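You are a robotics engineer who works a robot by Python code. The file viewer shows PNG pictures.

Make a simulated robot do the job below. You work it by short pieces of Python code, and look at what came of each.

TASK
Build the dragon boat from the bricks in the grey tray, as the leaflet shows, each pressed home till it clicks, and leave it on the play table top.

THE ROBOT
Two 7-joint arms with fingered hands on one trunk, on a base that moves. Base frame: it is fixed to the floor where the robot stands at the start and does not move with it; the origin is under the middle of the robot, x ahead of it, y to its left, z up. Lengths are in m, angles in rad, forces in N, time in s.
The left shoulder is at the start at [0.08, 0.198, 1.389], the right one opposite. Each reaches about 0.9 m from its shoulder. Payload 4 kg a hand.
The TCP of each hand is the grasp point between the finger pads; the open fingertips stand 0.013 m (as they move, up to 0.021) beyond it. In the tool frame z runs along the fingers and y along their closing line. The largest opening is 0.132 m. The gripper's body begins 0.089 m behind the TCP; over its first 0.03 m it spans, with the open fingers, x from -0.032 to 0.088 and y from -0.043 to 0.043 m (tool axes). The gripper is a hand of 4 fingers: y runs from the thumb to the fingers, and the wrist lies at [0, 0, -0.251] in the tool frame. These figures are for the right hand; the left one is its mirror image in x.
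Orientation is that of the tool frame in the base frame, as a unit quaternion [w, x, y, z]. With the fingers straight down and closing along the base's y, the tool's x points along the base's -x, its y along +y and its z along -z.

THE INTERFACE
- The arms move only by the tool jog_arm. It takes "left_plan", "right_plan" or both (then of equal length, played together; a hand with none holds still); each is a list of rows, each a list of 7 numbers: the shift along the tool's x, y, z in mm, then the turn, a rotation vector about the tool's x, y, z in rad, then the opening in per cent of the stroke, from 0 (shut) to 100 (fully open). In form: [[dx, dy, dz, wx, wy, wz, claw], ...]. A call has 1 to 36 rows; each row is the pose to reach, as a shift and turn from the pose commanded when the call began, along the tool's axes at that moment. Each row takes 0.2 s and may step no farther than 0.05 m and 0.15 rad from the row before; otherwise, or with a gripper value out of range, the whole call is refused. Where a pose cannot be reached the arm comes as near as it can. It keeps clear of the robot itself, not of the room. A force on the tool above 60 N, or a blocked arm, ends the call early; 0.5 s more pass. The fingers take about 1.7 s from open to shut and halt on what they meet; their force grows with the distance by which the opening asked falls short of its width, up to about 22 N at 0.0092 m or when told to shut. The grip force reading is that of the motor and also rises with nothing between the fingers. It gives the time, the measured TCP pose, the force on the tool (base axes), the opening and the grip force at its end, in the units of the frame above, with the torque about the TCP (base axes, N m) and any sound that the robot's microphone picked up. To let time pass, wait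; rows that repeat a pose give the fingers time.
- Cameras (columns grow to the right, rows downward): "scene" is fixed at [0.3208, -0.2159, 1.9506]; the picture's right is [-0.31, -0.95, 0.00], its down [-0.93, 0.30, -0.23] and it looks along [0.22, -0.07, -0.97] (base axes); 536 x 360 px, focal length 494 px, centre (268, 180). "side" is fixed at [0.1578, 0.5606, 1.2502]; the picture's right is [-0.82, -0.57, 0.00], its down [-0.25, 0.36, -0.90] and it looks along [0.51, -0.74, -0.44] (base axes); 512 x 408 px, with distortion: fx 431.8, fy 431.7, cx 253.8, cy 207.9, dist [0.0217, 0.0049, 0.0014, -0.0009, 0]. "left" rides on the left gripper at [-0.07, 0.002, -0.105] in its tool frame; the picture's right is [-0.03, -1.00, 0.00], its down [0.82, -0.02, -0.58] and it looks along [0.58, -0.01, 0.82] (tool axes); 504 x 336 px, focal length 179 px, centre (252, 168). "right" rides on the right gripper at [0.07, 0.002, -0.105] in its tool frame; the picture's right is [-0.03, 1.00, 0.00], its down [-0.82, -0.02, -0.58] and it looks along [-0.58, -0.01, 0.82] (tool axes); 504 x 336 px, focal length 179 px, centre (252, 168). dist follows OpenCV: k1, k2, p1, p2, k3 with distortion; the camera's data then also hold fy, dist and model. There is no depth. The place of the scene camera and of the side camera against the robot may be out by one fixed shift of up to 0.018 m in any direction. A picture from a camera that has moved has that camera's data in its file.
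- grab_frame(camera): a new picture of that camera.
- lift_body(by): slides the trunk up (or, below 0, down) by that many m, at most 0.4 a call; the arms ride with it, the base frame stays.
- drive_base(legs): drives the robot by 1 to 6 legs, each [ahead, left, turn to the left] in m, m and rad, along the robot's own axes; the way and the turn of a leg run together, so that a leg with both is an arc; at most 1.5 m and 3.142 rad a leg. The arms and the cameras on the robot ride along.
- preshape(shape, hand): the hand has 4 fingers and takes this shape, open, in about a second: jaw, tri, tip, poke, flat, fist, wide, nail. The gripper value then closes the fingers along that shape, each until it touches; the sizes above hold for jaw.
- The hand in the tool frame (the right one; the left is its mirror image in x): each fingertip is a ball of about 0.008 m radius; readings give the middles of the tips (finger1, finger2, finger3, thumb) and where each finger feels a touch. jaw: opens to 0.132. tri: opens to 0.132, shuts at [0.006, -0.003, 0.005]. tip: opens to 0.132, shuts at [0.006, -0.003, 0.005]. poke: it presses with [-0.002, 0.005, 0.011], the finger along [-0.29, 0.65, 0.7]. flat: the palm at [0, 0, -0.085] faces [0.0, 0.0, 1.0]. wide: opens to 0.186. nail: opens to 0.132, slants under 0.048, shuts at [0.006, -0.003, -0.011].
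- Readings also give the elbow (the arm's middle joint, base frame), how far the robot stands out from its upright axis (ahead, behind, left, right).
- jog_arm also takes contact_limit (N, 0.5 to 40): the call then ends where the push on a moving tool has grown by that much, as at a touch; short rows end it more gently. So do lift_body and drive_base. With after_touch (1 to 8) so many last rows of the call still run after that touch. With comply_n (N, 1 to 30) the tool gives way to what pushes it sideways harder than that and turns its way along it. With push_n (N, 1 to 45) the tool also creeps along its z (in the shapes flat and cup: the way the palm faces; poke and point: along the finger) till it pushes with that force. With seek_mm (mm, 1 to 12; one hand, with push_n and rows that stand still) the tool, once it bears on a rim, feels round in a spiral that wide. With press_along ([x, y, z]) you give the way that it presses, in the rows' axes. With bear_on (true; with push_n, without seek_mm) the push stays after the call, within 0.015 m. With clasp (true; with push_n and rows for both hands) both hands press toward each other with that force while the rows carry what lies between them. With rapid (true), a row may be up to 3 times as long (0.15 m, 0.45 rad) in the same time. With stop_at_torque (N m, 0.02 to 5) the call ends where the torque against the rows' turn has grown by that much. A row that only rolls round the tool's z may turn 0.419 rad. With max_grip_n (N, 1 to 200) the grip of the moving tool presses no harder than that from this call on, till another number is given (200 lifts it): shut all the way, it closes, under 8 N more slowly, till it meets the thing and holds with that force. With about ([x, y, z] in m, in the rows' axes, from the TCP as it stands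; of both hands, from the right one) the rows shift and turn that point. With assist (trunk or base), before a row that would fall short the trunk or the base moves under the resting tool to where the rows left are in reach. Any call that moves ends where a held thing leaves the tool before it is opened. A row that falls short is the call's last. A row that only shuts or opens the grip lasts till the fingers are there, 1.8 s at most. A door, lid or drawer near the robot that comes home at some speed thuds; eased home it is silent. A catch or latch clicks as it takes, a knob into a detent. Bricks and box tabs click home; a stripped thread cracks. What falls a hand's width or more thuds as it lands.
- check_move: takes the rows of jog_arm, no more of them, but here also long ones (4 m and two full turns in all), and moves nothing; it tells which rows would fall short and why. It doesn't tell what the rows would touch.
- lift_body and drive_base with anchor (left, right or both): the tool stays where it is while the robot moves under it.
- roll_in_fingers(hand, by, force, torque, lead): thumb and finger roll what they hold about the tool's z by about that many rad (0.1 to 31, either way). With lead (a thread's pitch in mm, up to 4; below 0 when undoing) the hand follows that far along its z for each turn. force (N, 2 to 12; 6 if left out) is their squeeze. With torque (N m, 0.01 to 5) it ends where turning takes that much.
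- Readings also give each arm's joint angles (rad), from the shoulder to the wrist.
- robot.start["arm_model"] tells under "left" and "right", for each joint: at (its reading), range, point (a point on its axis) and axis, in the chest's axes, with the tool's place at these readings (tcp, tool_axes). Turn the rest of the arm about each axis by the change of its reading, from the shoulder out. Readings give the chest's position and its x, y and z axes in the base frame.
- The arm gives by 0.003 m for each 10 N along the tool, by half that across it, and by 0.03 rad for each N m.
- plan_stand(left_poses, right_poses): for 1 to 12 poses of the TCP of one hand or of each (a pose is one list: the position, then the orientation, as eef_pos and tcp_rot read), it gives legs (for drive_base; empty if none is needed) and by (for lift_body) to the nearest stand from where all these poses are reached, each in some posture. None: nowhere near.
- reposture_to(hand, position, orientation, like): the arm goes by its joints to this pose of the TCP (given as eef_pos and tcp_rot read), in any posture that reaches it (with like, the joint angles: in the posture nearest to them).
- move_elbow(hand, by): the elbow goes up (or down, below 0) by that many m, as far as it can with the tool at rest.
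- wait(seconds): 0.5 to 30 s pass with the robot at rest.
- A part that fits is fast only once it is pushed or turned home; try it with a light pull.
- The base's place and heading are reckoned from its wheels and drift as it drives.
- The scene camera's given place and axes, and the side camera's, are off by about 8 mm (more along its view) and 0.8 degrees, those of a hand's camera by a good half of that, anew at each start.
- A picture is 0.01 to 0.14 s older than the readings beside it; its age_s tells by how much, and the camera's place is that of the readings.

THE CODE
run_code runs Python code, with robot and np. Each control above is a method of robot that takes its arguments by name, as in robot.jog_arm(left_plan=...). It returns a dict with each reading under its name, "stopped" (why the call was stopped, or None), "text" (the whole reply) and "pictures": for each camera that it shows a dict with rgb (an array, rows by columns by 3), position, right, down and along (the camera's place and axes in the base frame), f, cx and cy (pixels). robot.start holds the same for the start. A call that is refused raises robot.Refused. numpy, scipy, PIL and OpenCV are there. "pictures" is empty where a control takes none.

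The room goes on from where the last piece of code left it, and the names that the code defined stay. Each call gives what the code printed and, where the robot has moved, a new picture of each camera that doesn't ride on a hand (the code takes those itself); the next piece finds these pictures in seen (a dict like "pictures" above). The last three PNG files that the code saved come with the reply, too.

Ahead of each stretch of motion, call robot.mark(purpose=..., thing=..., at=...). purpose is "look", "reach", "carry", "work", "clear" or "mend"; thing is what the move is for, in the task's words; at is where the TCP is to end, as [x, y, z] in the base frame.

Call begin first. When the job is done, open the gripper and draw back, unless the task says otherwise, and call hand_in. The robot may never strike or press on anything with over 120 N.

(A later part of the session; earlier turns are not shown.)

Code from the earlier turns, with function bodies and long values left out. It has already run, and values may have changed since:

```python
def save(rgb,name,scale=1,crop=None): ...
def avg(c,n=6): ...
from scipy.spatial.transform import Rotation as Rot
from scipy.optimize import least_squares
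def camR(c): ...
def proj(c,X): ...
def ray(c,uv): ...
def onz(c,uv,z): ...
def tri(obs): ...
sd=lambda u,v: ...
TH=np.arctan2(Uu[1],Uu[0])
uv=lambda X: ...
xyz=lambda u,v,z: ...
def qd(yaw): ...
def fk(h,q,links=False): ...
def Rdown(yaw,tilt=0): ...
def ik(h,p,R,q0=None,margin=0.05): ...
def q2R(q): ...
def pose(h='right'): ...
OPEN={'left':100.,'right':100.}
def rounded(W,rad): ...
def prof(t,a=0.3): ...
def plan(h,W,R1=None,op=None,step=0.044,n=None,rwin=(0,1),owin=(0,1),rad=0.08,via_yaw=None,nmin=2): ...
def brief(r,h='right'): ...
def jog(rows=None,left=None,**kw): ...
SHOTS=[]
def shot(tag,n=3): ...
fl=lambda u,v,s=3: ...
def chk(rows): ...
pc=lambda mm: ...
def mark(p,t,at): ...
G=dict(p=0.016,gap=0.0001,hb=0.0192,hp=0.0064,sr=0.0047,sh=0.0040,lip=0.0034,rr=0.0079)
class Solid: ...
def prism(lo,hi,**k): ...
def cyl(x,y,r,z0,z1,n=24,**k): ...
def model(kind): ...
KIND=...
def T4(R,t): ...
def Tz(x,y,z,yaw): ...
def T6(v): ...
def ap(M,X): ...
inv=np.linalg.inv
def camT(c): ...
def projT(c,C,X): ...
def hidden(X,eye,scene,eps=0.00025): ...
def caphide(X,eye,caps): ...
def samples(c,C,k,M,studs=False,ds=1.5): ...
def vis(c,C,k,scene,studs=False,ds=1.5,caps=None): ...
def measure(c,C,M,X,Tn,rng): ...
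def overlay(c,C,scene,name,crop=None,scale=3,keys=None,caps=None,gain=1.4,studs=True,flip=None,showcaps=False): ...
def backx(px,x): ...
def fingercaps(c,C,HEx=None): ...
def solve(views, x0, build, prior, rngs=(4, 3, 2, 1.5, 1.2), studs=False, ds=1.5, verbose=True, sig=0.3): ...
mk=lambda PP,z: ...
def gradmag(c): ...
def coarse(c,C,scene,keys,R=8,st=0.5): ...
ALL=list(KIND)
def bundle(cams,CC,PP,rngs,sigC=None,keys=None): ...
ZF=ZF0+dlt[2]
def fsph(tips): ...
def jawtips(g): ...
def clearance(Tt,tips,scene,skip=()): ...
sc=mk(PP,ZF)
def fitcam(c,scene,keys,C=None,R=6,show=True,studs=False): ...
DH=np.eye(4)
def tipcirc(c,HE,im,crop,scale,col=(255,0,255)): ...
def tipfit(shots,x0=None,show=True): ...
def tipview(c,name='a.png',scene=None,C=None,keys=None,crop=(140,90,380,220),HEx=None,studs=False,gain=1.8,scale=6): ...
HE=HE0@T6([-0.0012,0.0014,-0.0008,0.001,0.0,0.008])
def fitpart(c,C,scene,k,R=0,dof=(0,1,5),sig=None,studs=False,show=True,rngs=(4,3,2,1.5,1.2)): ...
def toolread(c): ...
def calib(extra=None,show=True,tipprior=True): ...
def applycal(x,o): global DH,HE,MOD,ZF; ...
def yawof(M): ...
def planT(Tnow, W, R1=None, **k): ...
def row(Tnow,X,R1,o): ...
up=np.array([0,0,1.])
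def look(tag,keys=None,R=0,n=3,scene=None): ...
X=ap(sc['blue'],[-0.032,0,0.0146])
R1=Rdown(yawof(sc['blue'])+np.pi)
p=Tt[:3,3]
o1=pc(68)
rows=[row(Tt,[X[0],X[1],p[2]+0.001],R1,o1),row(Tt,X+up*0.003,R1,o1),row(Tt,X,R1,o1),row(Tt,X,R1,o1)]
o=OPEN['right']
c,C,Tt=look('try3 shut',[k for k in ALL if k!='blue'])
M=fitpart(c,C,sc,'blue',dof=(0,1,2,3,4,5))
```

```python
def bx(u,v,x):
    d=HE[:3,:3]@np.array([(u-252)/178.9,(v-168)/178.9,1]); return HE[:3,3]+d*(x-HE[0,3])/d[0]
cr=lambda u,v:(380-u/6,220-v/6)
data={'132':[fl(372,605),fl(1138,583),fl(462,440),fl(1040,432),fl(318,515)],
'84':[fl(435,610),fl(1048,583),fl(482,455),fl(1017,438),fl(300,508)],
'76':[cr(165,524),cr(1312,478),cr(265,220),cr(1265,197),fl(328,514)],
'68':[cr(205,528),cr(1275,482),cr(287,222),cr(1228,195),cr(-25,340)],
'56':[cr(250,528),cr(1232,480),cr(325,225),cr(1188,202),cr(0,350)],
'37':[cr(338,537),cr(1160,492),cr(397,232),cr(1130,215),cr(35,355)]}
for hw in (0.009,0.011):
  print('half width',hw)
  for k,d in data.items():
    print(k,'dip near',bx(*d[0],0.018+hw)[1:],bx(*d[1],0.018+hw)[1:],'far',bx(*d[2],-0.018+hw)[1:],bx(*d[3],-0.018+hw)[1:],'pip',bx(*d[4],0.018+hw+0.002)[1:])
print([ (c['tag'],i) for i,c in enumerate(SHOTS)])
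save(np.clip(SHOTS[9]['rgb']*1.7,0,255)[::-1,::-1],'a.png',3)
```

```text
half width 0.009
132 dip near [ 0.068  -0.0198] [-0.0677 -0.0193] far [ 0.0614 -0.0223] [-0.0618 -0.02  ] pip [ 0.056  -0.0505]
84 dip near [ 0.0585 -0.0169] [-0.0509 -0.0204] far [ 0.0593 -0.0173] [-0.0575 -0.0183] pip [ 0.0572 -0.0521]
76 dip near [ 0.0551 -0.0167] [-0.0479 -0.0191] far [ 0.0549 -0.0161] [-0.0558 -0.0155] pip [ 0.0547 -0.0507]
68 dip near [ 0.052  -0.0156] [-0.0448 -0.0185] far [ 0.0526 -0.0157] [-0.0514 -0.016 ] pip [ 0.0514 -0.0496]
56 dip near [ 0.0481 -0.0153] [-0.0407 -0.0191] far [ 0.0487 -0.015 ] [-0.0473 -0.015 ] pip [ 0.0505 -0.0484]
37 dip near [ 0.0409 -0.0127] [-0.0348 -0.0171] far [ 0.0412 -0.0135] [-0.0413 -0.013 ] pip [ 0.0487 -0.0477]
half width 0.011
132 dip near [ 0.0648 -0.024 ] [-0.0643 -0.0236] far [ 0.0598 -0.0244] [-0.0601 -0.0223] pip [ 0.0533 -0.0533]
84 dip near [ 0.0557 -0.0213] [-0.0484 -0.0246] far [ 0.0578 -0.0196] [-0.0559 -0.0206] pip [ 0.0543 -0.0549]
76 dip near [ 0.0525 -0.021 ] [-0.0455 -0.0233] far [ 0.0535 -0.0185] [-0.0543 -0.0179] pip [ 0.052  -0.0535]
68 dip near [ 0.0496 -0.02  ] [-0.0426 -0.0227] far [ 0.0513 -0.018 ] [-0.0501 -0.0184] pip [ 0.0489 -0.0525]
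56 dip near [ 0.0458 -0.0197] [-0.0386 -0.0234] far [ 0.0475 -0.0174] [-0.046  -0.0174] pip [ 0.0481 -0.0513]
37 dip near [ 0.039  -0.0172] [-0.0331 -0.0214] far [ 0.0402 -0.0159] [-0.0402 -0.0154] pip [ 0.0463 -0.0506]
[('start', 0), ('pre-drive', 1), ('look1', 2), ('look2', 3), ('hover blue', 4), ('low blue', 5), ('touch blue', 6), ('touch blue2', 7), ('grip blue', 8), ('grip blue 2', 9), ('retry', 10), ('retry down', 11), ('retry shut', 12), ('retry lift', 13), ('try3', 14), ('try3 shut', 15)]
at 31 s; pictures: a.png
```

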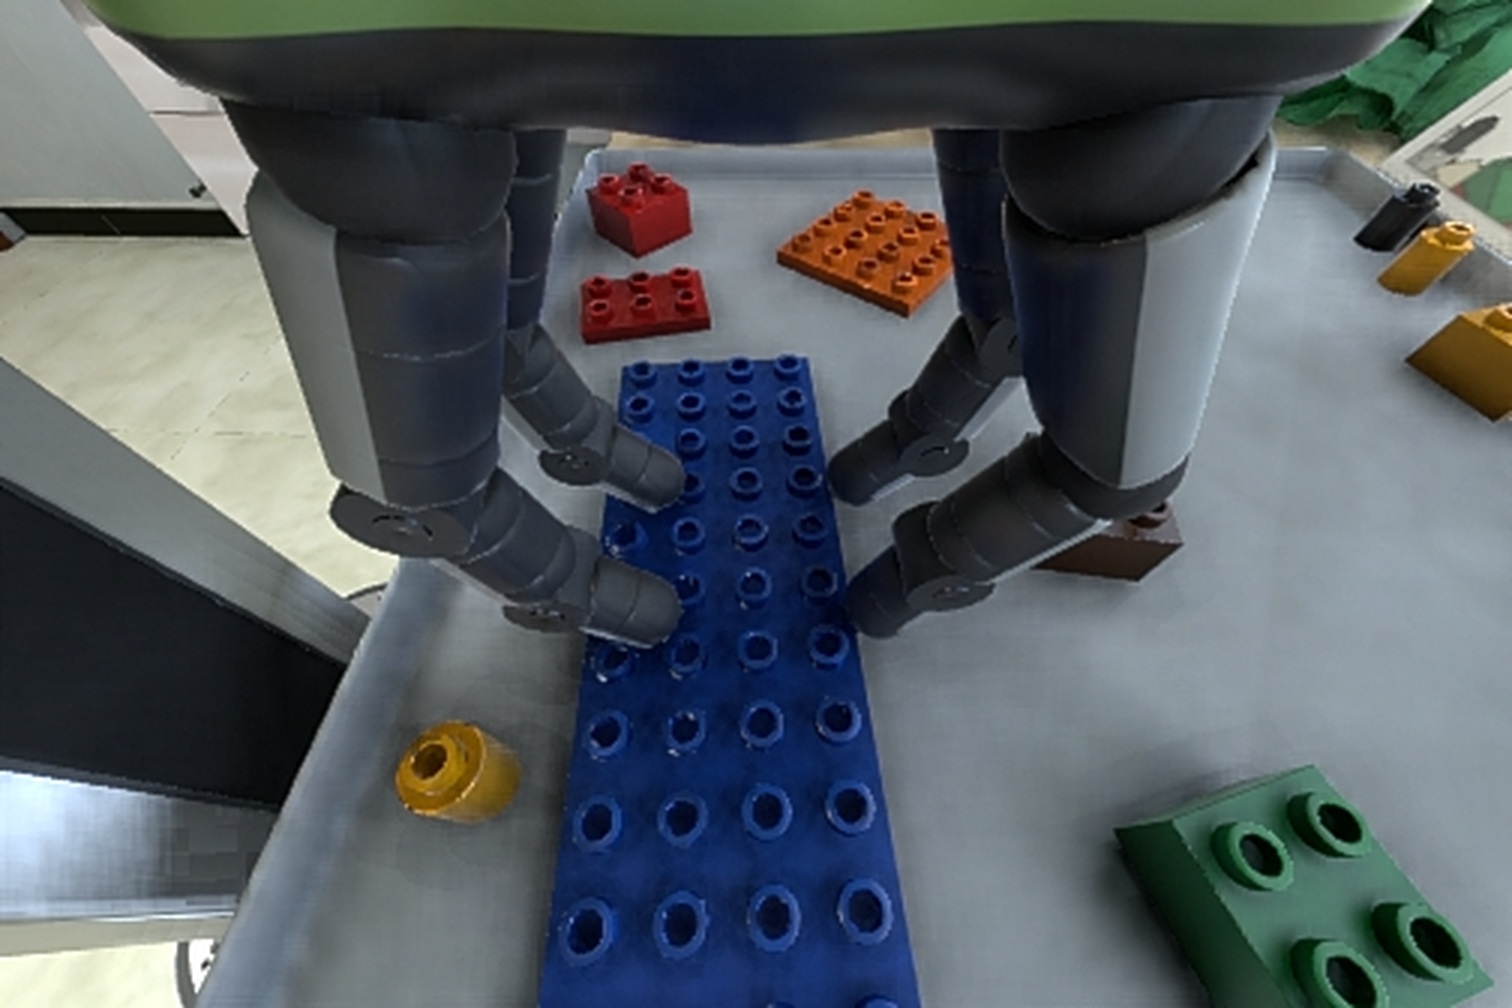

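```python
lib3=r'''
def fchain(t,i):
    t=np.array(t); sy=1 if i<2 else -1; sx=1 if i in(0,3) else -1; ay=t[1]*sy
    Y=[0.008,0.026,0.036,0.042,0.05,0.074]
    dy=np.interp(ay,Y,[0.027,0.041,0.048,0.052,0.0585,0.065]); dz=np.interp(ay,Y,[-0.008,-0.013,-0.015,-0.0157,-0.017,-0.019])
    py=np.interp(ay,Y,[0.041,0.048,0.0505,0.052,0.057,0.057]); pz=np.interp(ay,Y,[-0.042,-0.0477,-0.0484,-0.0496,-0.052,-0.0505])
    if i==3 and ay<0.07: dy-=0.006; dz-=0.0035
    up_=min(0,t[2]-0.005); ex=t[0]-sx*0.018
    return t,np.array([sx*0.018+ex*0.8,sy*(dy-up_*0.3),dz+up_*0.5]),np.array([sx*0.018+ex*0.45,sy*(py-up_*0.5),pz+up_*0.3]),np.array([sx*0.018,sy*0.03,-0.09])
def fingercaps(c,C,HEx=None):
    Tt=C@inv(HE); caps=[]
    for i,t in enumerate(c['tips']):
        t,dip,pip,base=fchain(t,i)
        for a,b,r0,r1 in((t,dip,0.0095,0.0125),(dip,pip,0.0125,0.0145),(pip,base,0.0155,0.017)):
            for s in np.linspace(0,1,7): caps.append((ap(Tt,a+(b-a)*s),r0+(r1-r0)*s))
    return caps
def fsph(tips):
    out=[]
    for i,t in enumerate(tips):
        t,dip,pip,base=fchain(t,i)
        for a,b,r0,r1 in((t,dip,0.0086,0.0108),(dip,pip,0.0108,0.013)):
            for s in np.linspace(0,1,7): out.append((a+(b-a)*s,r0+(r1-r0)*s))
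    return np.array([o[0] for o in out]),np.array([o[1] for o in out])
'''
open('lib3.py','w').write(lib3); exec(lib3)
def camof(c,C): return dict(c,position=C[:3,3],right=C[:3,0],down=C[:3,1],along=C[:3,2])
c1=camof(SHOTS[1],SHOTS[1]['C']); c5=camof(SHOTS[5],SHOTS[5]['C']); c4=camof(SHOTS[4],SHOTS[4]['C']); c0=camof(SHOTS[0],SHOTS[0]['C'])
for nm,o in {'FL':[(c1,fl(217,824)),(c5,fl(1330,147))],'FR':[(c1,fl(1048,795)),(c0,(404/2,491/2))],'NL':[(c5,fl(590,146)),(c0,(920/2,357/2)),(c4,fl(630,249))]}.items():
    X,e=tri(o); print(nm,uv(X),X[2]-ZF,e)
print('NR',uv(onz(c0,(413/2,270/2),ZF+0.014)[0]))
print('far floor edge',[uv(x) for x in onz(c1,[fl(490,835),fl(850,822)],ZF)],'far rim top',[uv(x) for x in onz(c1,[fl(490,814),fl(850,800)],ZF+0.014)])
for k in ['redA','redB','redC']:
    for dx in(-0.006,0,0.006):
      for fl_ in (0,np.pi):
        X=ap(sc[k],[dx,0,0.0195]); print(k,dx,round(np.degrees(yawof(sc[k])+fl_-TH)),clearance(T4(Rdown(yawof(sc[k])+fl_),X),jawtips(0.040),sc,[k]))
for k in sc: print(k,uv(sc[k][:3,3]),round(np.degrees(yawof(sc[k])-TH),1))
```

```text
FL [0.8769 0.2955 0.7769] 0.011819872527510156 [array([ 1. , -0.3]), array([-1. , -0.4])]
FR [ 0.8702 -0.2641  0.7791] 0.014018139408897734 [array([ 0., -0.]), array([-0.,  0.])]
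NL [0.5152 0.3002 0.7763] 0.01121570327586141 [array([ 0.4, -1. ]), array([1.1, 0.8]), array([-0.2, -0.6])]
NR [ 0.5045 -0.262   0.7791]
far floor edge [array([0.8716, 0.1119, 0.7651]), array([ 0.8698, -0.1296,  0.7651])] far rim top [array([0.874 , 0.1114, 0.7791]), array([ 0.8732, -0.1302,  0.7791])]
redA -0.006 -77 [('black2', np.float64(2.7)), ('redC', np.float64(36.7)), ('white2', np.float64(64.6))]
redA -0.006 103 [('black2', np.float64(2.7)), ('redC', np.float64(30.1)), ('white2', np.float64(64.6))]
redA 0 -77 [('black2', np.float64(1.2)), ('redC', np.float64(38.2)), ('white2', np.float64(70.5))]
redA 0 103 [('black2', np.float64(1.2)), ('redC', np.float64(31.6)), ('white2', np.float64(70.5))]
redA 0.006 -77 [('black2', np.float64(1.6)), ('redC', np.float64(39.7)), ('white2', np.float64(76.5))]
redA 0.006 103 [('black2', np.float64(1.6)), ('redC', np.float64(33.2)), ('white2', np.float64(76.5))]
redB -0.006 -167 [('white2', np.float64(29.6)), ('green2', np.float64(34.2)), ('gslope', np.float64(38.9))]
redB -0.006 13 [('white2', np.float64(29.6)), ('green2', np.float64(34.2)), ('gslope', np.float64(38.9))]
redB 0 -167 [('green2', np.float64(31.4)), ('gslope', np.float64(33.4)), ('white2', np.float64(34.9))]
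redB 0 13 [('green2', np.float64(31.4)), ('gslope', np.float64(33.4)), ('white2', np.float64(34.9))]
redB 0.006 -167 [('gslope', np.float64(27.9)), ('green2', np.float64(29.3)), ('redC', np.float64(37.3))]
redB 0.006 13 [('gslope', np.float64(27.9)), ('green2', np.float64(29.3)), ('white2', np.float64(40.2))]
redC -0.006 -93 [('yslope', np.float64(-3.1)), ('black2', np.float64(3.1)), ('redA', np.float64(30.1))]
redC -0.006 87 [('yslope', np.float64(-3.1)), ('black2', np.float64(7.7)), ('redA', np.float64(30.1))]
redC 0 -93 [('yslope', np.float64(-0.4)), ('black2', np.float64(1.8)), ('redA', np.float64(31.7))]
redC 0 87 [('yslope', np.float64(-3.3)), ('black2', np.float64(6.7)), ('redA', np.float64(31.7))]
redC 0.006 -93 [('yslope', np.float64(-1.5)), ('black2', np.float64(2.3)), ('redA', np.float64(33.3))]
redC 0.006 87 [('yslope', np.float64(-4.0)), ('black2', np.float64(7.1)), ('redA', np.float64(33.3))]
blue [0.5919 0.0399 0.7651] -85.5
redA [ 0.8431 -0.1911  0.7651] -77.4
redB [ 0.7607 -0.0758  0.7651] -167.3
redC [ 0.741  -0.1996  0.7651] -93.5
orangeL [0.65   0.2247 0.7651] -128.2
orangeR [ 0.579  -0.1368  0.7651] -103.3
red22 [0.5462 0.2447 0.7651] -45.8
green1 [0.841  0.0514 0.7651] -56.6
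green2 [0.6898 0.0033 0.7651] -73.3
brown [0.6849 0.0866 0.7651] -98.1
white1 [ 0.8481 -0.0144  0.7651] -113.7
white2 [ 0.8389 -0.0718  0.7651] -49.0
yellow [0.8446 0.1454 0.7651] -75.4
black1 [0.8669 0.2339 0.7651] 12.1
black2 [ 0.7947 -0.2223  0.7651] 11.8
yround1 [0.8558 0.2026 0.7651] 11.9
yround2 [0.5416 0.0216 0.7651] 11.9
tile [ 0.621  -0.2128  0.7651] -45.1
yslope [ 0.6886 -0.1906  0.7651] 98.3
gslope [ 0.6906 -0.1071  0.7651] -101.0
redplate [0.5548 0.1846 0.7651] 191.2
at 31 s; pictures: none, as the robot has not moved
```

```python
Tc=SHOTS[14]['C']@inv(HE)@T6([0,0.0004,0.0012,0,0,0])
X=ap(sc['redB'],[0,0,0.0195]); R1=Rdown(yawof(sc['redB'])+np.pi); p=Tc[:3,3]
first=[row(Tc,p+up*0.002,Tc[:3,:3],pc(67))]
OPEN['right']=pc(67)
rows=first+planT(Tc,[p+up*0.055,X+up*0.05,X+up*0.001],R1,op=pc(43),rwin=(0.15,0.85),owin=(0.3,0.7),rad=0.04,step=0.035)
print(len(rows))
if chk(rows):
    mark('reach','red 2x4 brick',X)
    r=jog(rows,max_grip_n=200)
    c,C,Tt=look('at redB',R=4); sc['redB']=fitpart(c,C,sc,'redB'); print(inv(Tt)@sc['redB'])
    overlay(c,C,sc,'a.png',caps=fingercaps(c,C))
```

```text
18
t 34.6 stop None | pos [ 0.727  -0.2363  0.7848] uvz [ 0.7606 -0.0768  0.7848] yaw-TH 12.36 z [-0.006 -0.004 -1.   ] | F [0.5, -0.1, 0.0] M [0.03, 0.03, 0.02] gap 0.0437 grip 0.1
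    right_fingertips: [[0.0181, 0.0293, 0.0048], [-0.0182, 0.0293, 0.0053], [-0.018, -0.0296, 0.0053], [0.0179, -0.0304, 0.0055]]
    right joints allow a turn about the tool's z of: [2.793, -3.491]
pts 1436 med|e| 0.234 inl 0.83
cam dev (cam axes) [ 0.0001  0.0022 -0.0015] [0.0042 0.0025 0.0061] sg [0.0001 0.0001 0.0001 0.0008 0.0005 0.0003]
tool uvz [ 0.7601 -0.0742  0.7855] over floor 20.3 mm z [-0.0037 -0.0028 -1.    ]
pts 192 med|e| 0.156 inl 0.98
redB moved [-0.1315  0.0849  0.    ] [ 0.      0.     -0.0351] sg [0.0001 0.0001 0.0036]
[[ 1.     -0.0024  0.0038 -0.0004]
 [-0.0024 -1.     -0.0028 -0.0017]
 [ 0.0038  0.0028 -1.      0.0203]
 [ 0.      0.      0.      1.    ]]
at 35 s; pictures: scene, side, a.png
```

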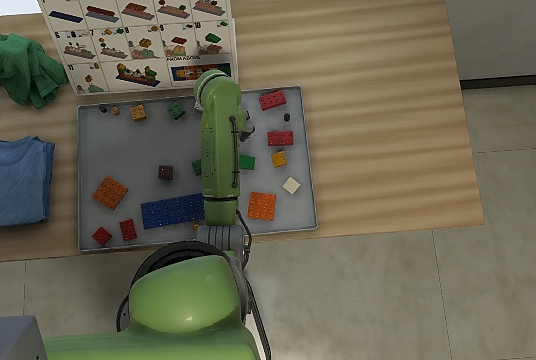

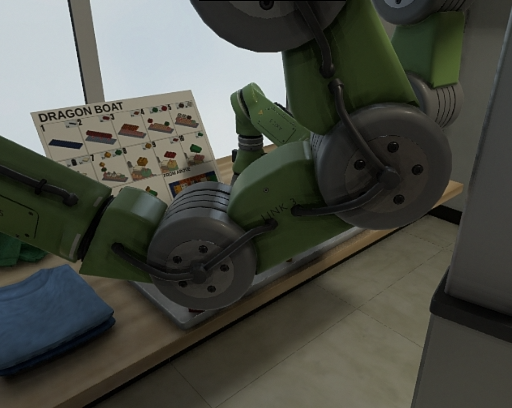

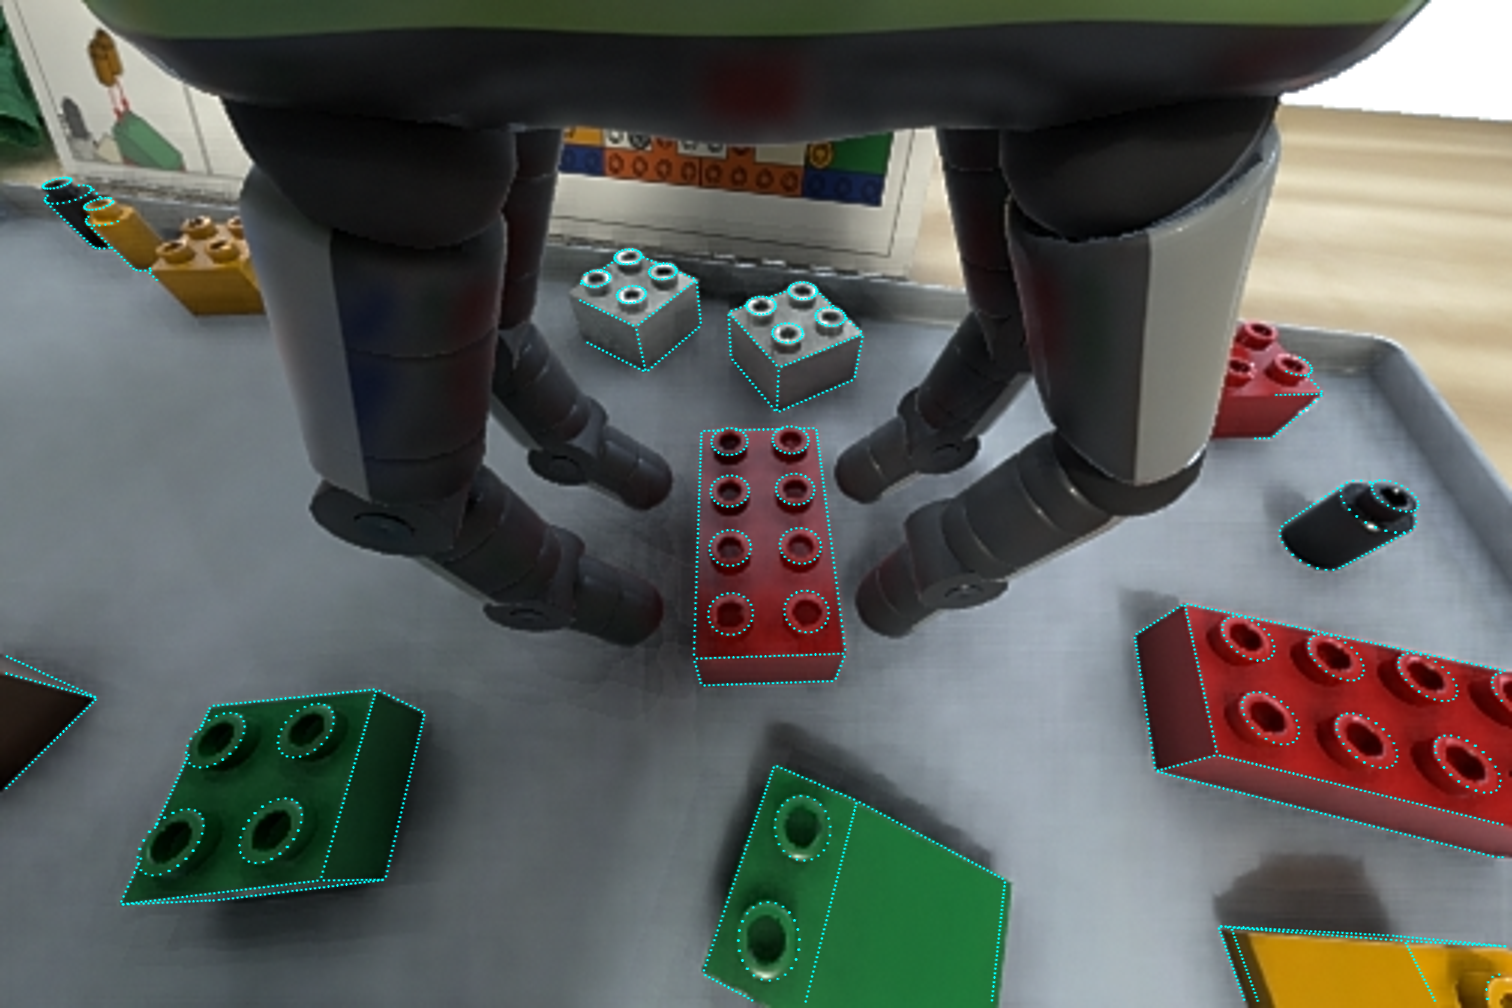

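```python
o=OPEN['right']
r=jog([[0,-1.5,0.8,0,0,0,pc(37)],[0,-1.5,0.8,0,0,0,pc(15)],[0,-1.5,0.8,0,0,0,pc(15)]])
c,C,Tt=look('grip redB',[k for k in ALL if k not in('redB','blue')]); M=fitpart(c,C,sc,'redB',dof=(0,1,2,3,4,5)); print(inv(Tt)@M)
tipview(c,scene={**sc,'redB':M},C=C,keys=['redB'],studs=True,crop=(170,90,330,210),scale=8,gain=1.4)
```

```text
t 36.3 stop None | pos [ 0.7271 -0.2364  0.7853] uvz [ 0.7607 -0.0768  0.7853] yaw-TH 12.36 z [-0.006 -0.004 -1.   ] | F [-0.6, 0.6, 2.0] M [0.04, 0.02, 0.0] gap 0.0218 grip 17.4
    right_mean force: [-0.53, -0.38, 3.88]
    right_fingertips: [[0.0186, 0.0171, 0.0041], [-0.018, 0.0173, 0.0036], [-0.0176, -0.0178, 0.0049], [0.0183, -0.0181, 0.0057]]
    right_touch: [[0.0184, 0.0142, 0.0048], [-0.0176, 0.015, 0.0049], [-0.018, -0.0152, 0.0049], [0.0186, -0.0162, 0.0048]]
    right joints allow a turn about the tool's z of: [2.793, -3.491]
pts 1247 med|e| 0.225 inl 0.84
cam dev (cam axes) [ 0.0009  0.003  -0.0007] [0.0034 0.0008 0.0074] sg [0.0001 0.0001 0.     0.0007 0.0005 0.0003]
tool uvz [ 0.7607 -0.0759  0.7847] over floor 19.6 mm z [-0.003  -0.0023 -1.    ]
pts 140 med|e| 0.161 inl 0.93
redB moved [ 0.326   0.5645 -0.0682] [ 0.0196 -0.0063 -0.0936] sg [0.0002 0.0003 0.0004 0.0171 0.0065 0.0056]
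[[ 1.     -0.      0.0029  0.0001]
 [-0.     -1.     -0.0019 -0.0006]
 [ 0.0029  0.0019 -1.      0.0197]
 [ 0.      0.      0.      1.    ]]
at 36 s; pictures: scene, side, a.png
```

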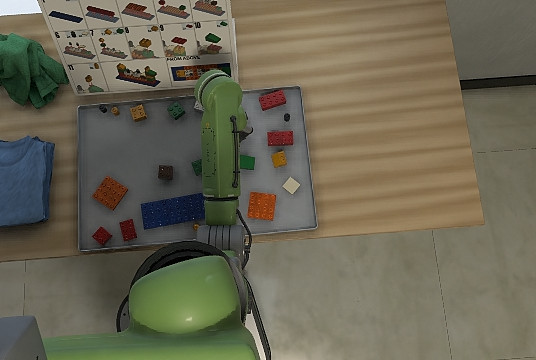

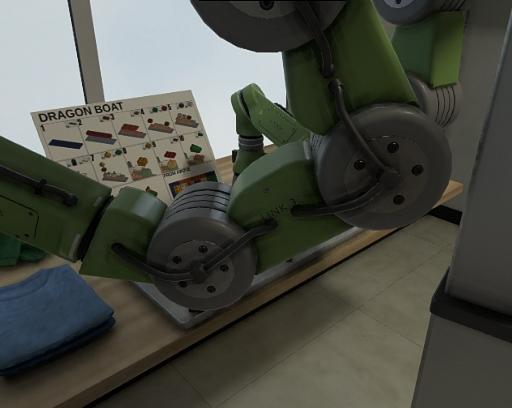

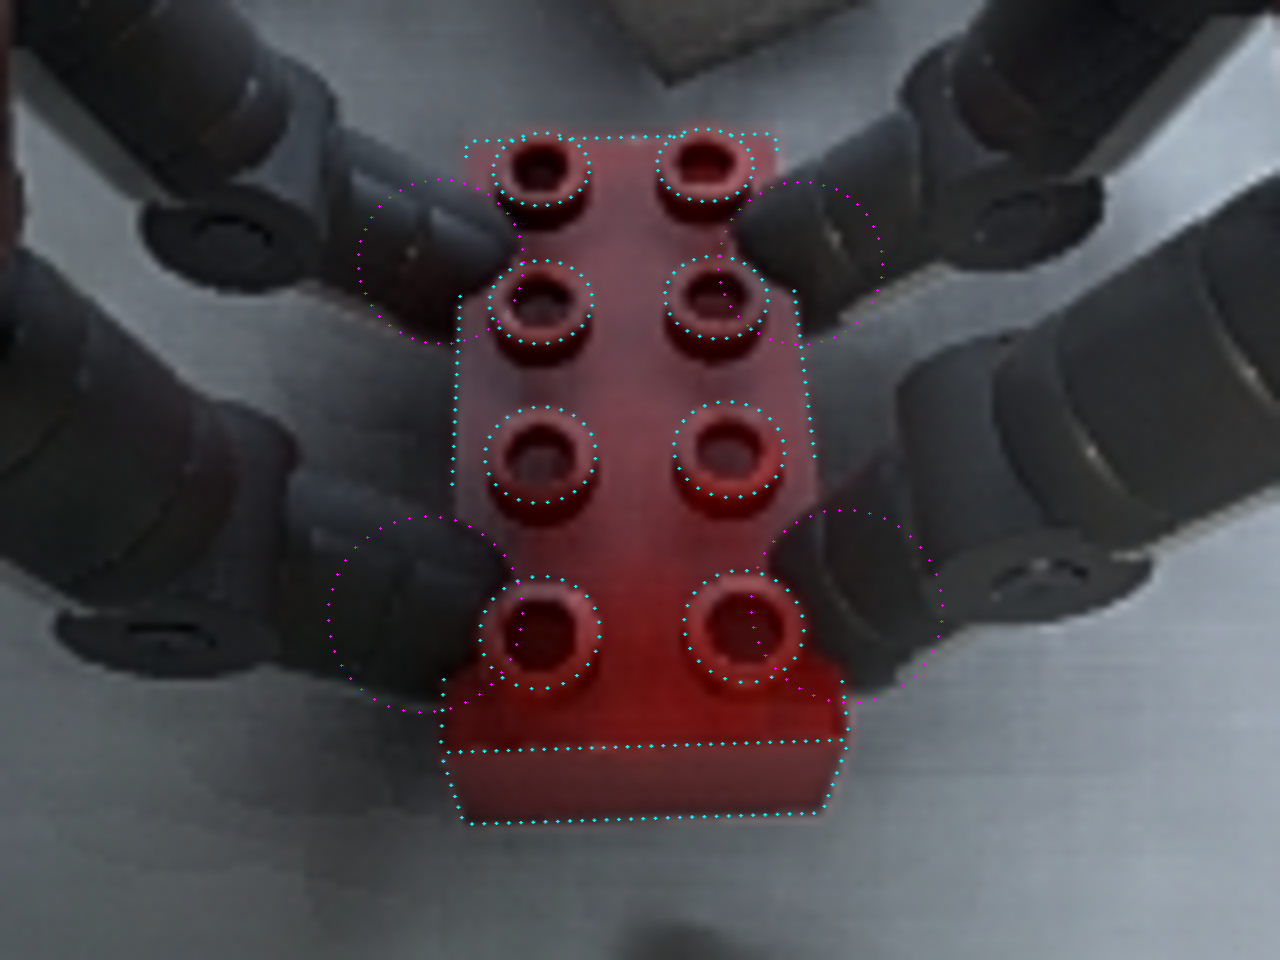

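```python
INH=inv(Tt)@M   # part in tool
FLIP=T6([0,0,0,0,0,np.pi])
goal=sc['blue']@T6([0,0,G['hp'],0,0,0])
def toolfor(goal,INH,dz=0):
    Tg=Tz(0,0,dz,0)@goal@inv(INH); return Tg
Tg=toolfor(goal,INH,0.013); print(np.degrees(yawof(Tg)-TH+np.pi))
Rg=Rdown(yawof(Tg)+np.pi); p=Tt[:3,3]; X=Tg[:3,3]
rows=planT(Tt,[p+up*0.05,X+up*0.03,X],Rg,rwin=(0.15,0.85),rad=0.04,step=0.035); print(len(rows))
if chk(rows):
    mark('carry','red 2x4 brick',X-up*0.013)
    r=jog(rows,max_grip_n=11)
    del sc['redB']
    c=shot('hover redB'); C0=camT(c)@DH
    scn={**sc,'redB':C0@inv(HE)@INH}
    C=fitcam(c,scn,[k for k in sc if k!='blue'],R=3); Tt=C@inv(HE); scn['redB']=Tt@INH
    sc['blue']=scn['blue']=fitpart(c,C,scn,'blue',R=8)
    scn['redB']=fitpart(c,C,scn,'redB',dof=(0,1,2,3,4,5),R=3); print(inv(Tt)@scn['redB'])
    d=inv(sc['blue']@T6([0,0,G['hp'],0,0,0]))@scn['redB']; print('brick vs goal',d[:3,3]*1000,np.degrees(Rot.from_matrix(d[:3,:3]).as_rotvec()))
    overlay(c,C,scn,'a.png',(60,0,440,280),3.5,caps=fingercaps(c,C))
```

```text
94.4973414695155
17
t 40.0 stop None | pos [ 0.5853 -0.0886  0.8028] uvz [0.5908 0.0375 0.8028] yaw-TH 94.54 z [-0.0013  0.0015 -1.    ] | F [0.8, -0.1, -0.5] M [-0.02, 0.02, 0.03] gap 0.0212 grip 10.7
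    right_fingertips: [[0.0186, 0.0166, 0.0047], [-0.0182, 0.017, 0.0048], [-0.0176, -0.0178, 0.0049], [0.0183, -0.0181, 0.0057]]
    right_touch: [[0.0182, 0.0148, 0.0052], [-0.0181, 0.0142, 0.005], [-0.018, -0.0155, 0.0053], [0.0174, -0.0156, 0.0053]]
    right joints allow a turn about the tool's z of: [4.014, -2.443]
pts 587 med|e| 0.208 inl 0.87
cam dev (cam axes) [-0.0005  0.0009 -0.0016] [0.0047 0.0019 0.0059] sg [0.0002 0.0003 0.0002 0.0012 0.0007 0.0006]
pts 191 med|e| 0.109 inl 1.00
blue moved [0.0484 0.1129 0.    ] [0.    0.    0.027] sg [0.0004 0.0001 0.001 ]
pts 139 med|e| 0.120 inl 0.96
redB moved [ 0.3511 -0.0938 -0.017 ] [ 0.2101 -0.4012  0.128 ] sg [0.0002 0.0003 0.0004 0.016  0.0067 0.0053]
[[ 1.     -0.0023 -0.0041  0.0005]
 [-0.0022 -1.      0.0017 -0.0005]
 [-0.0041 -0.0017 -1.      0.0197]
 [ 0.      0.      0.      1.    ]]
brick vs goal [ 2.5818  0.2629 12.7026] [ 0.0854 -0.1522  0.2463]
at 40 s; pictures: scene, side, a.png
```

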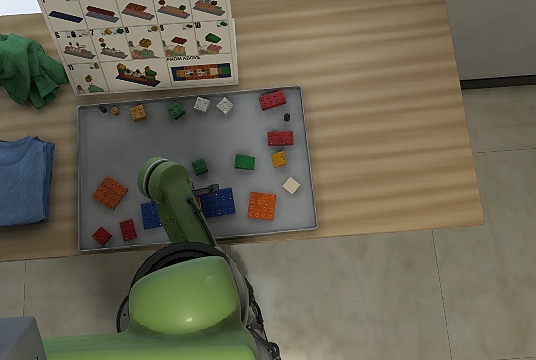

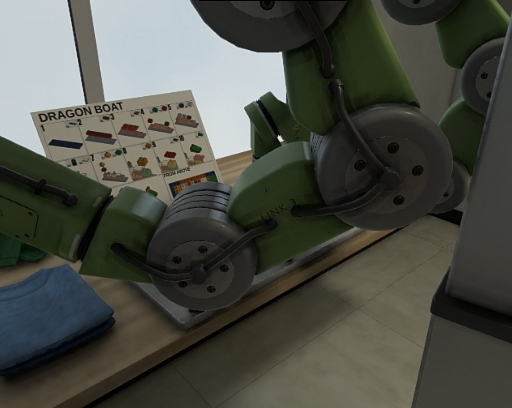

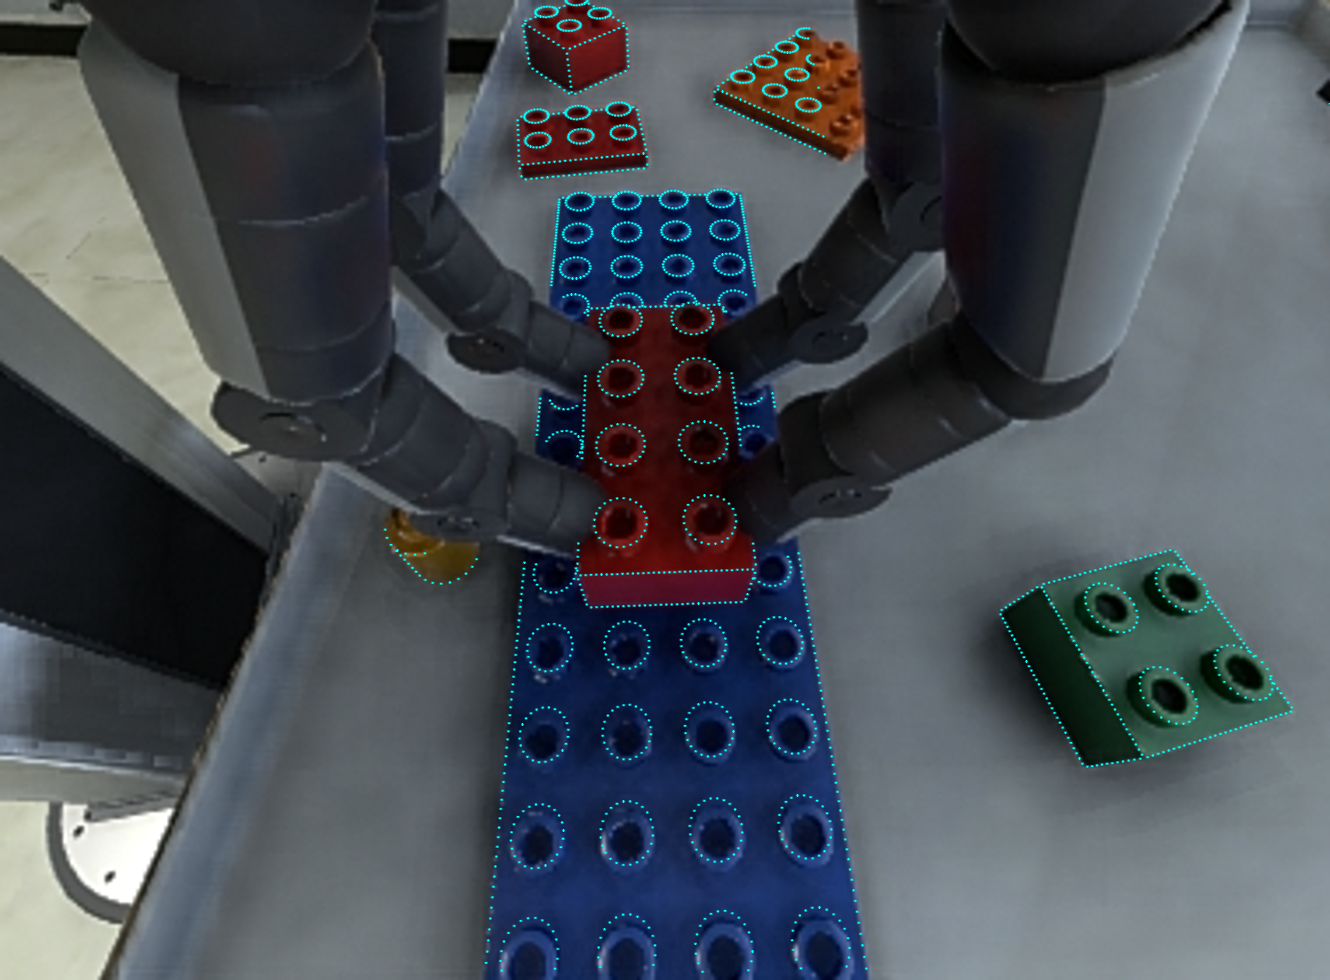

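```python
def rowT(Tnow,Tg,o=None):
    d=inv(Tnow)@Tg; return list(d[:3,3]*1000)+list(Rot.from_matrix(d[:3,:3]).as_rotvec())+[OPEN['right'] if o is None else o]
def rel(M,goal,tag='vs goal'):
    d=inv(goal)@M; print(tag,np.round(d[:3,3]*1000,2),np.round(np.degrees(Rot.from_matrix(d[:3,:3]).as_rotvec()),2)); return d
INH=inv(Tt)@scn['redB']; goal=sc['blue']@T6([0,0,G['hp'],0,0,0])
r=jog([rowT(Tt,toolfor(goal,INH,z)) for z in (0.010,0.007,0.0055)])
def lookheld(tag,k,refs):
    c=shot(tag); C0=camT(c)@DH; scn={**sc,k:C0@inv(HE)@INH}
    C=fitcam(c,scn,refs,R=3,show=False); Tt=C@inv(HE); scn[k]=Tt@INH
    return c,C,Tt,scn
c,C,Tt,scn=lookheld('pre redB','redB',list(sc))
sc['blue']=scn['blue']=fitpart(c,C,scn,'blue'); scn['redB']=fitpart(c,C,scn,'redB',dof=(0,1,2,3,4,5))
goal=sc['blue']@T6([0,0,G['hp'],0,0,0]); rel(scn['redB'],goal); rel(Tt@INH,goal,'by grip')
```

```text
t 40.9 stop None | pos [ 0.5835 -0.0857  0.796 ] uvz [0.5884 0.04   0.796 ] yaw-TH 94.54 z [ 0.  0. -1.] | F [1.2, 0.0, -0.7] M [-0.02, -0.02, -0.01] gap 0.0215 grip 10.7
    right_fingertips: [[0.0186, 0.0166, 0.0047], [-0.0182, 0.017, 0.0048], [-0.0176, -0.0178, 0.0049], [0.0183, -0.0181, 0.0057]]
    right_touch: [[0.0176, 0.0154, 0.0055], [-0.0172, 0.0156, 0.0047], [-0.0181, -0.0164, 0.0044], [0.0184, -0.0164, 0.0046]]
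    right joints allow a turn about the tool's z of: [4.014, -2.443]
pts 198 med|e| 0.088 inl 1.00
blue moved [ 0.0161 -0.0045  0.    ] [0.     0.     0.0111] sg [0.0004 0.0001 0.0009]
pts 138 med|e| 0.115 inl 0.98
redB moved [0.0425 0.0028 0.1627] [0.0012 0.0478 0.0041] sg [0.0002 0.0003 0.0004 0.0162 0.007  0.0053]
vs goal [-0.08 -0.72  5.09] [ 0.1  -0.05  0.23]
by grip [-0.12 -0.72  4.93] [ 0.09 -0.1   0.22]
at 41 s; pictures: scene, side
```

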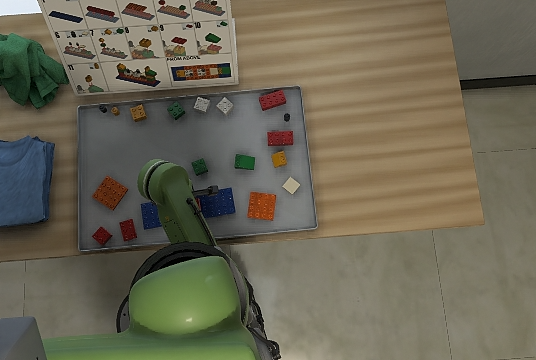

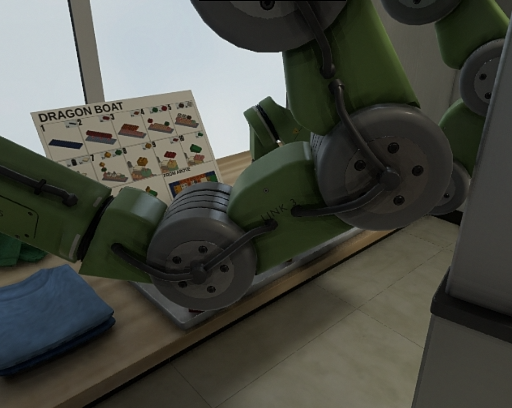

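```python
INH=inv(Tt)@scn['redB']
mark('work','red 2x4 brick',toolfor(goal,INH)[:3,3])
r=jog([rowT(Tt,toolfor(goal,INH,z)) for z in (0.0045,0.003,0.001,-0.001,-0.003,-0.004,-0.004)],max_grip_n=16)
c,C,Tt,scn=lookheld('press redB','redB',list(sc))
sc['blue']=scn['blue']=fitpart(c,C,scn,'blue'); scn['redB']=fitpart(c,C,scn,'redB',dof=(0,1,2,3,4,5),R=3)
goal=sc['blue']@T6([0,0,G['hp'],0,0,0]); rel(scn['redB'],goal); rel(Tt@INH,goal,'by grip')
overlay(c,C,scn,'a.png',(170,60,330,220),7,caps=fingercaps(c,C),gain=1.8,studs=False)
```

```text
t 42.6 stop None | pos [ 0.5868 -0.086   0.7917] uvz [0.5917 0.0404 0.7917] yaw-TH 94.13 z [-0.0013  0.0015 -1.    ] | F [-0.3, -0.7, 16.7] M [-0.02, -0.02, -0.01] gap 0.022 grip 15.9
    right_fingertips: [[0.0178, 0.0183, 0.0033], [-0.0184, 0.0179, 0.0051], [-0.0179, -0.0184, 0.0037], [0.0183, -0.0181, 0.0057]]
    right joints allow a turn about the tool's z of: [3.84, -2.618]
pts 202 med|e| 0.105 inl 1.00
blue moved [-0.0434  0.0375  0.    ] [ 0.      0.     -0.0334] sg [0.0004 0.0001 0.0009]
pts 153 med|e| 0.132 inl 0.95
redB moved [ 0.1298 -0.4303  3.427 ] [-0.2184 -0.3774  0.1814] sg [0.0002 0.0003 0.0004 0.0162 0.0068 0.0045]
vs goal [-0.22  0.68  4.89] [-0.1  -0.48  0.01]
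by grip [-0.34  1.11  1.46] [ 0.12 -0.1  -0.17]
at 43 s; pictures: scene, side, a.png
```

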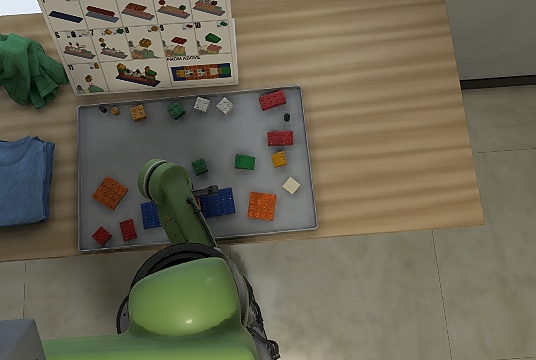

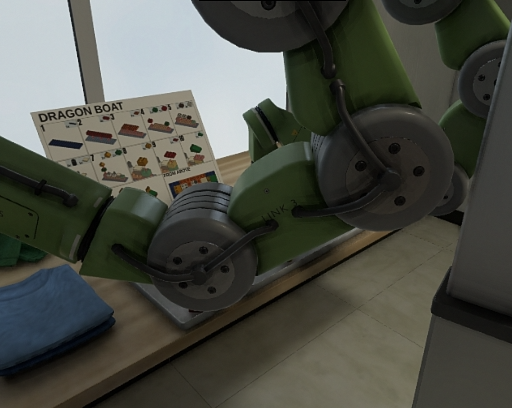

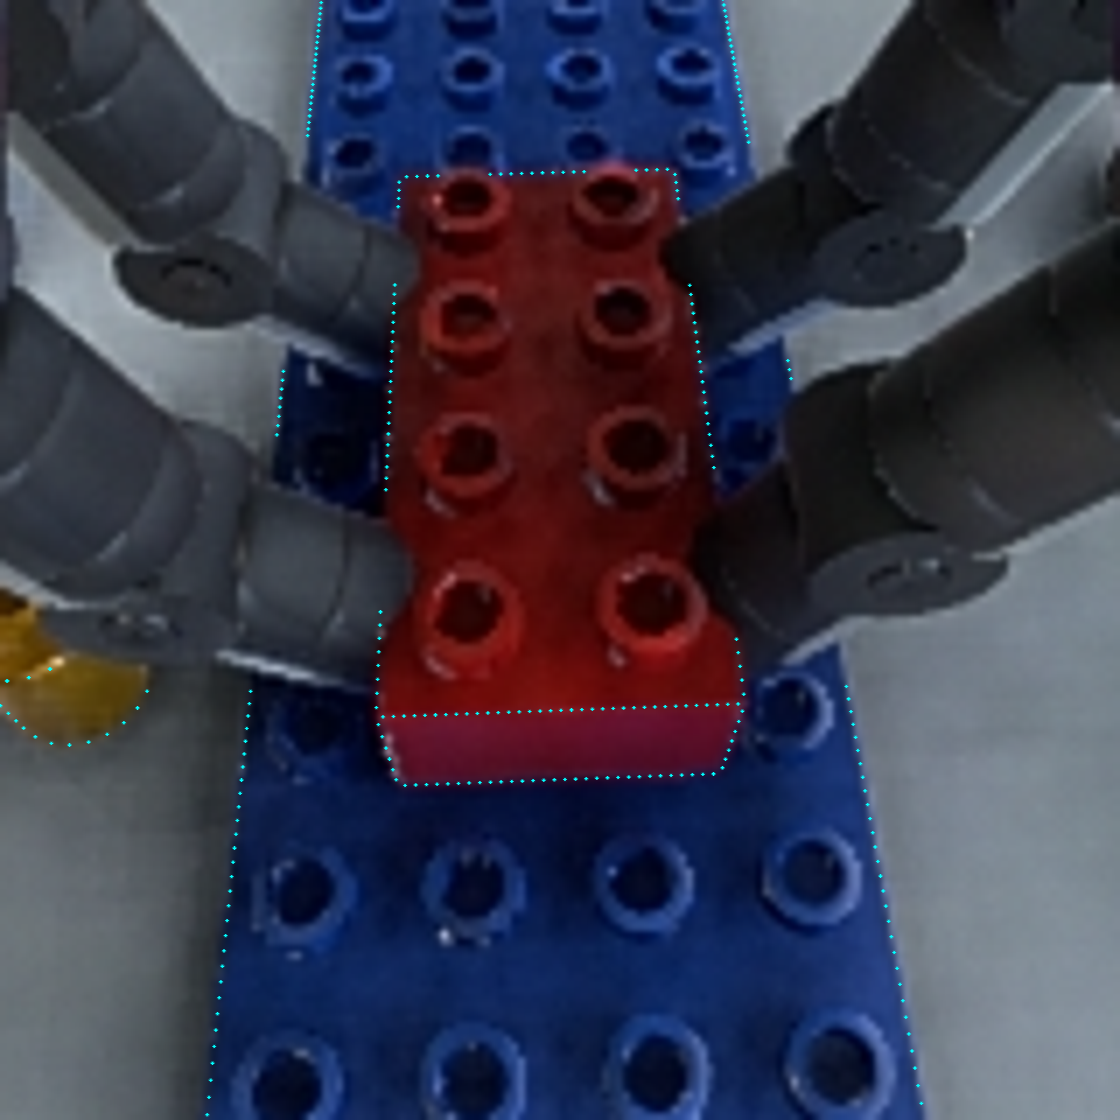

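```python
print(r['text'][-600:])
overlay(c,C,scn,'a.png',(190,0,320,230),6,caps=fingercaps(c,C),gain=2.0,studs=True)
# stud geometry from sharp close views
def studfit(shots_keys):
    out=[]
    for c_,scene_,k in shots_keys:
        C_=c_['C']; M_=scene_[k]; t,nx,ny=KIND[k]; h=G['hp'] if t=='plate' else G['hb']
        for which,r0 in (('outer',G['sr']),('inner',0.0029)):
            cen=np.array([[(i-(nx-1)/2)*G['p'],(j-(ny-1)/2)*G['p'],h] for i in range(1 if t=='slope' else nx) for j in range(ny)])
            a=np.arange(20)*np.pi/10; U=np.stack([np.cos(a),np.sin(a),0*a],1); Tn=np.stack([-np.sin(a),np.cos(a),0*a],1)
            Cn=np.repeat(cen,20,0); U=np.tile(U,(len(cen),1)); Tn=np.tile(Tn,(len(cen),1)); x=np.array([r0,G['sh']])
            for it in range(4):
                X=Cn+U*x[0]+[0,0,x[1]]; q0=projT(c_,C_,ap(M_,X)); ok=(q0[:,0]>3)&(q0[:,0]<500)&(q0[:,1]>3)&(q0[:,1]<280)&~caphide(ap(M_,X),C_[:3,3],fingercaps(c_,C_))
                q,n,w=measure(c_,C_,M_,X[ok],Tn[ok],1.2)
                s=least_squares(lambda x:((projT(c_,C_,ap(M_,(Cn+U*x[0]+[0,0,x[1]])[ok]))-q)*n).sum(1)*w,x,loss='cauchy',f_scale=0.4,x_scale=1e-3); x=s.x
            print(c_['tag'],k,which,x*1000,ok.sum())
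cB=[s for s in SHOTS if s['tag']=='at redB'][0]
studfit([(cB,sc,'green2'),(cB,sc,'redC'),(cB,sc,'gslope'),(SHOTS[5],sc,'green2')])
```

```text
.022
right_finger_force: 15.9
right_shape: jaw
right_fingertips: [[0.0178, 0.0183, 0.0033], [-0.0184, 0.0179, 0.0051], [-0.0179, -0.0184, 0.0037], [0.0183, -0.0181, 0.0057]]
right_joint angles: [-0.145, -0.761, 0.869, 1.751, 2.257, 2.365, -0.606]
right_elbow: [0.286, -0.1287, 0.9898]
right joints allow a turn about the tool's z of: [3.84, -2.618]
trunk travel left (down, up): [-0.683, 0.157]
robot x, y, heading: [0.2709, 0.0767, -0.006]
stands out: [0.451, 0.275, 0.464, 0.275]
chest position: [0.2706, 0.0798, 1.2759]
chest axes: [[1.0, -0.0072, 0.0], [0.0072, 1.0, -0.0007], [0.0, 0.0007, 1.0]]
at redB green2 outer [4.6007 4.1078] 80
at redB green2 inner [2.8691 4.2375] 80
at redB redC outer [4.5392 3.8925] 126
at redB redC inner [2.7571 4.0332] 121
at redB gslope outer [4.5964 3.6138] 40
at redB gslope inner [2.929  4.0848] 40
low blue green2 outer [4.4565 4.2797] 73
low blue green2 inner [2.8828 4.4113] 76
at 43 s; pictures: a.png
```

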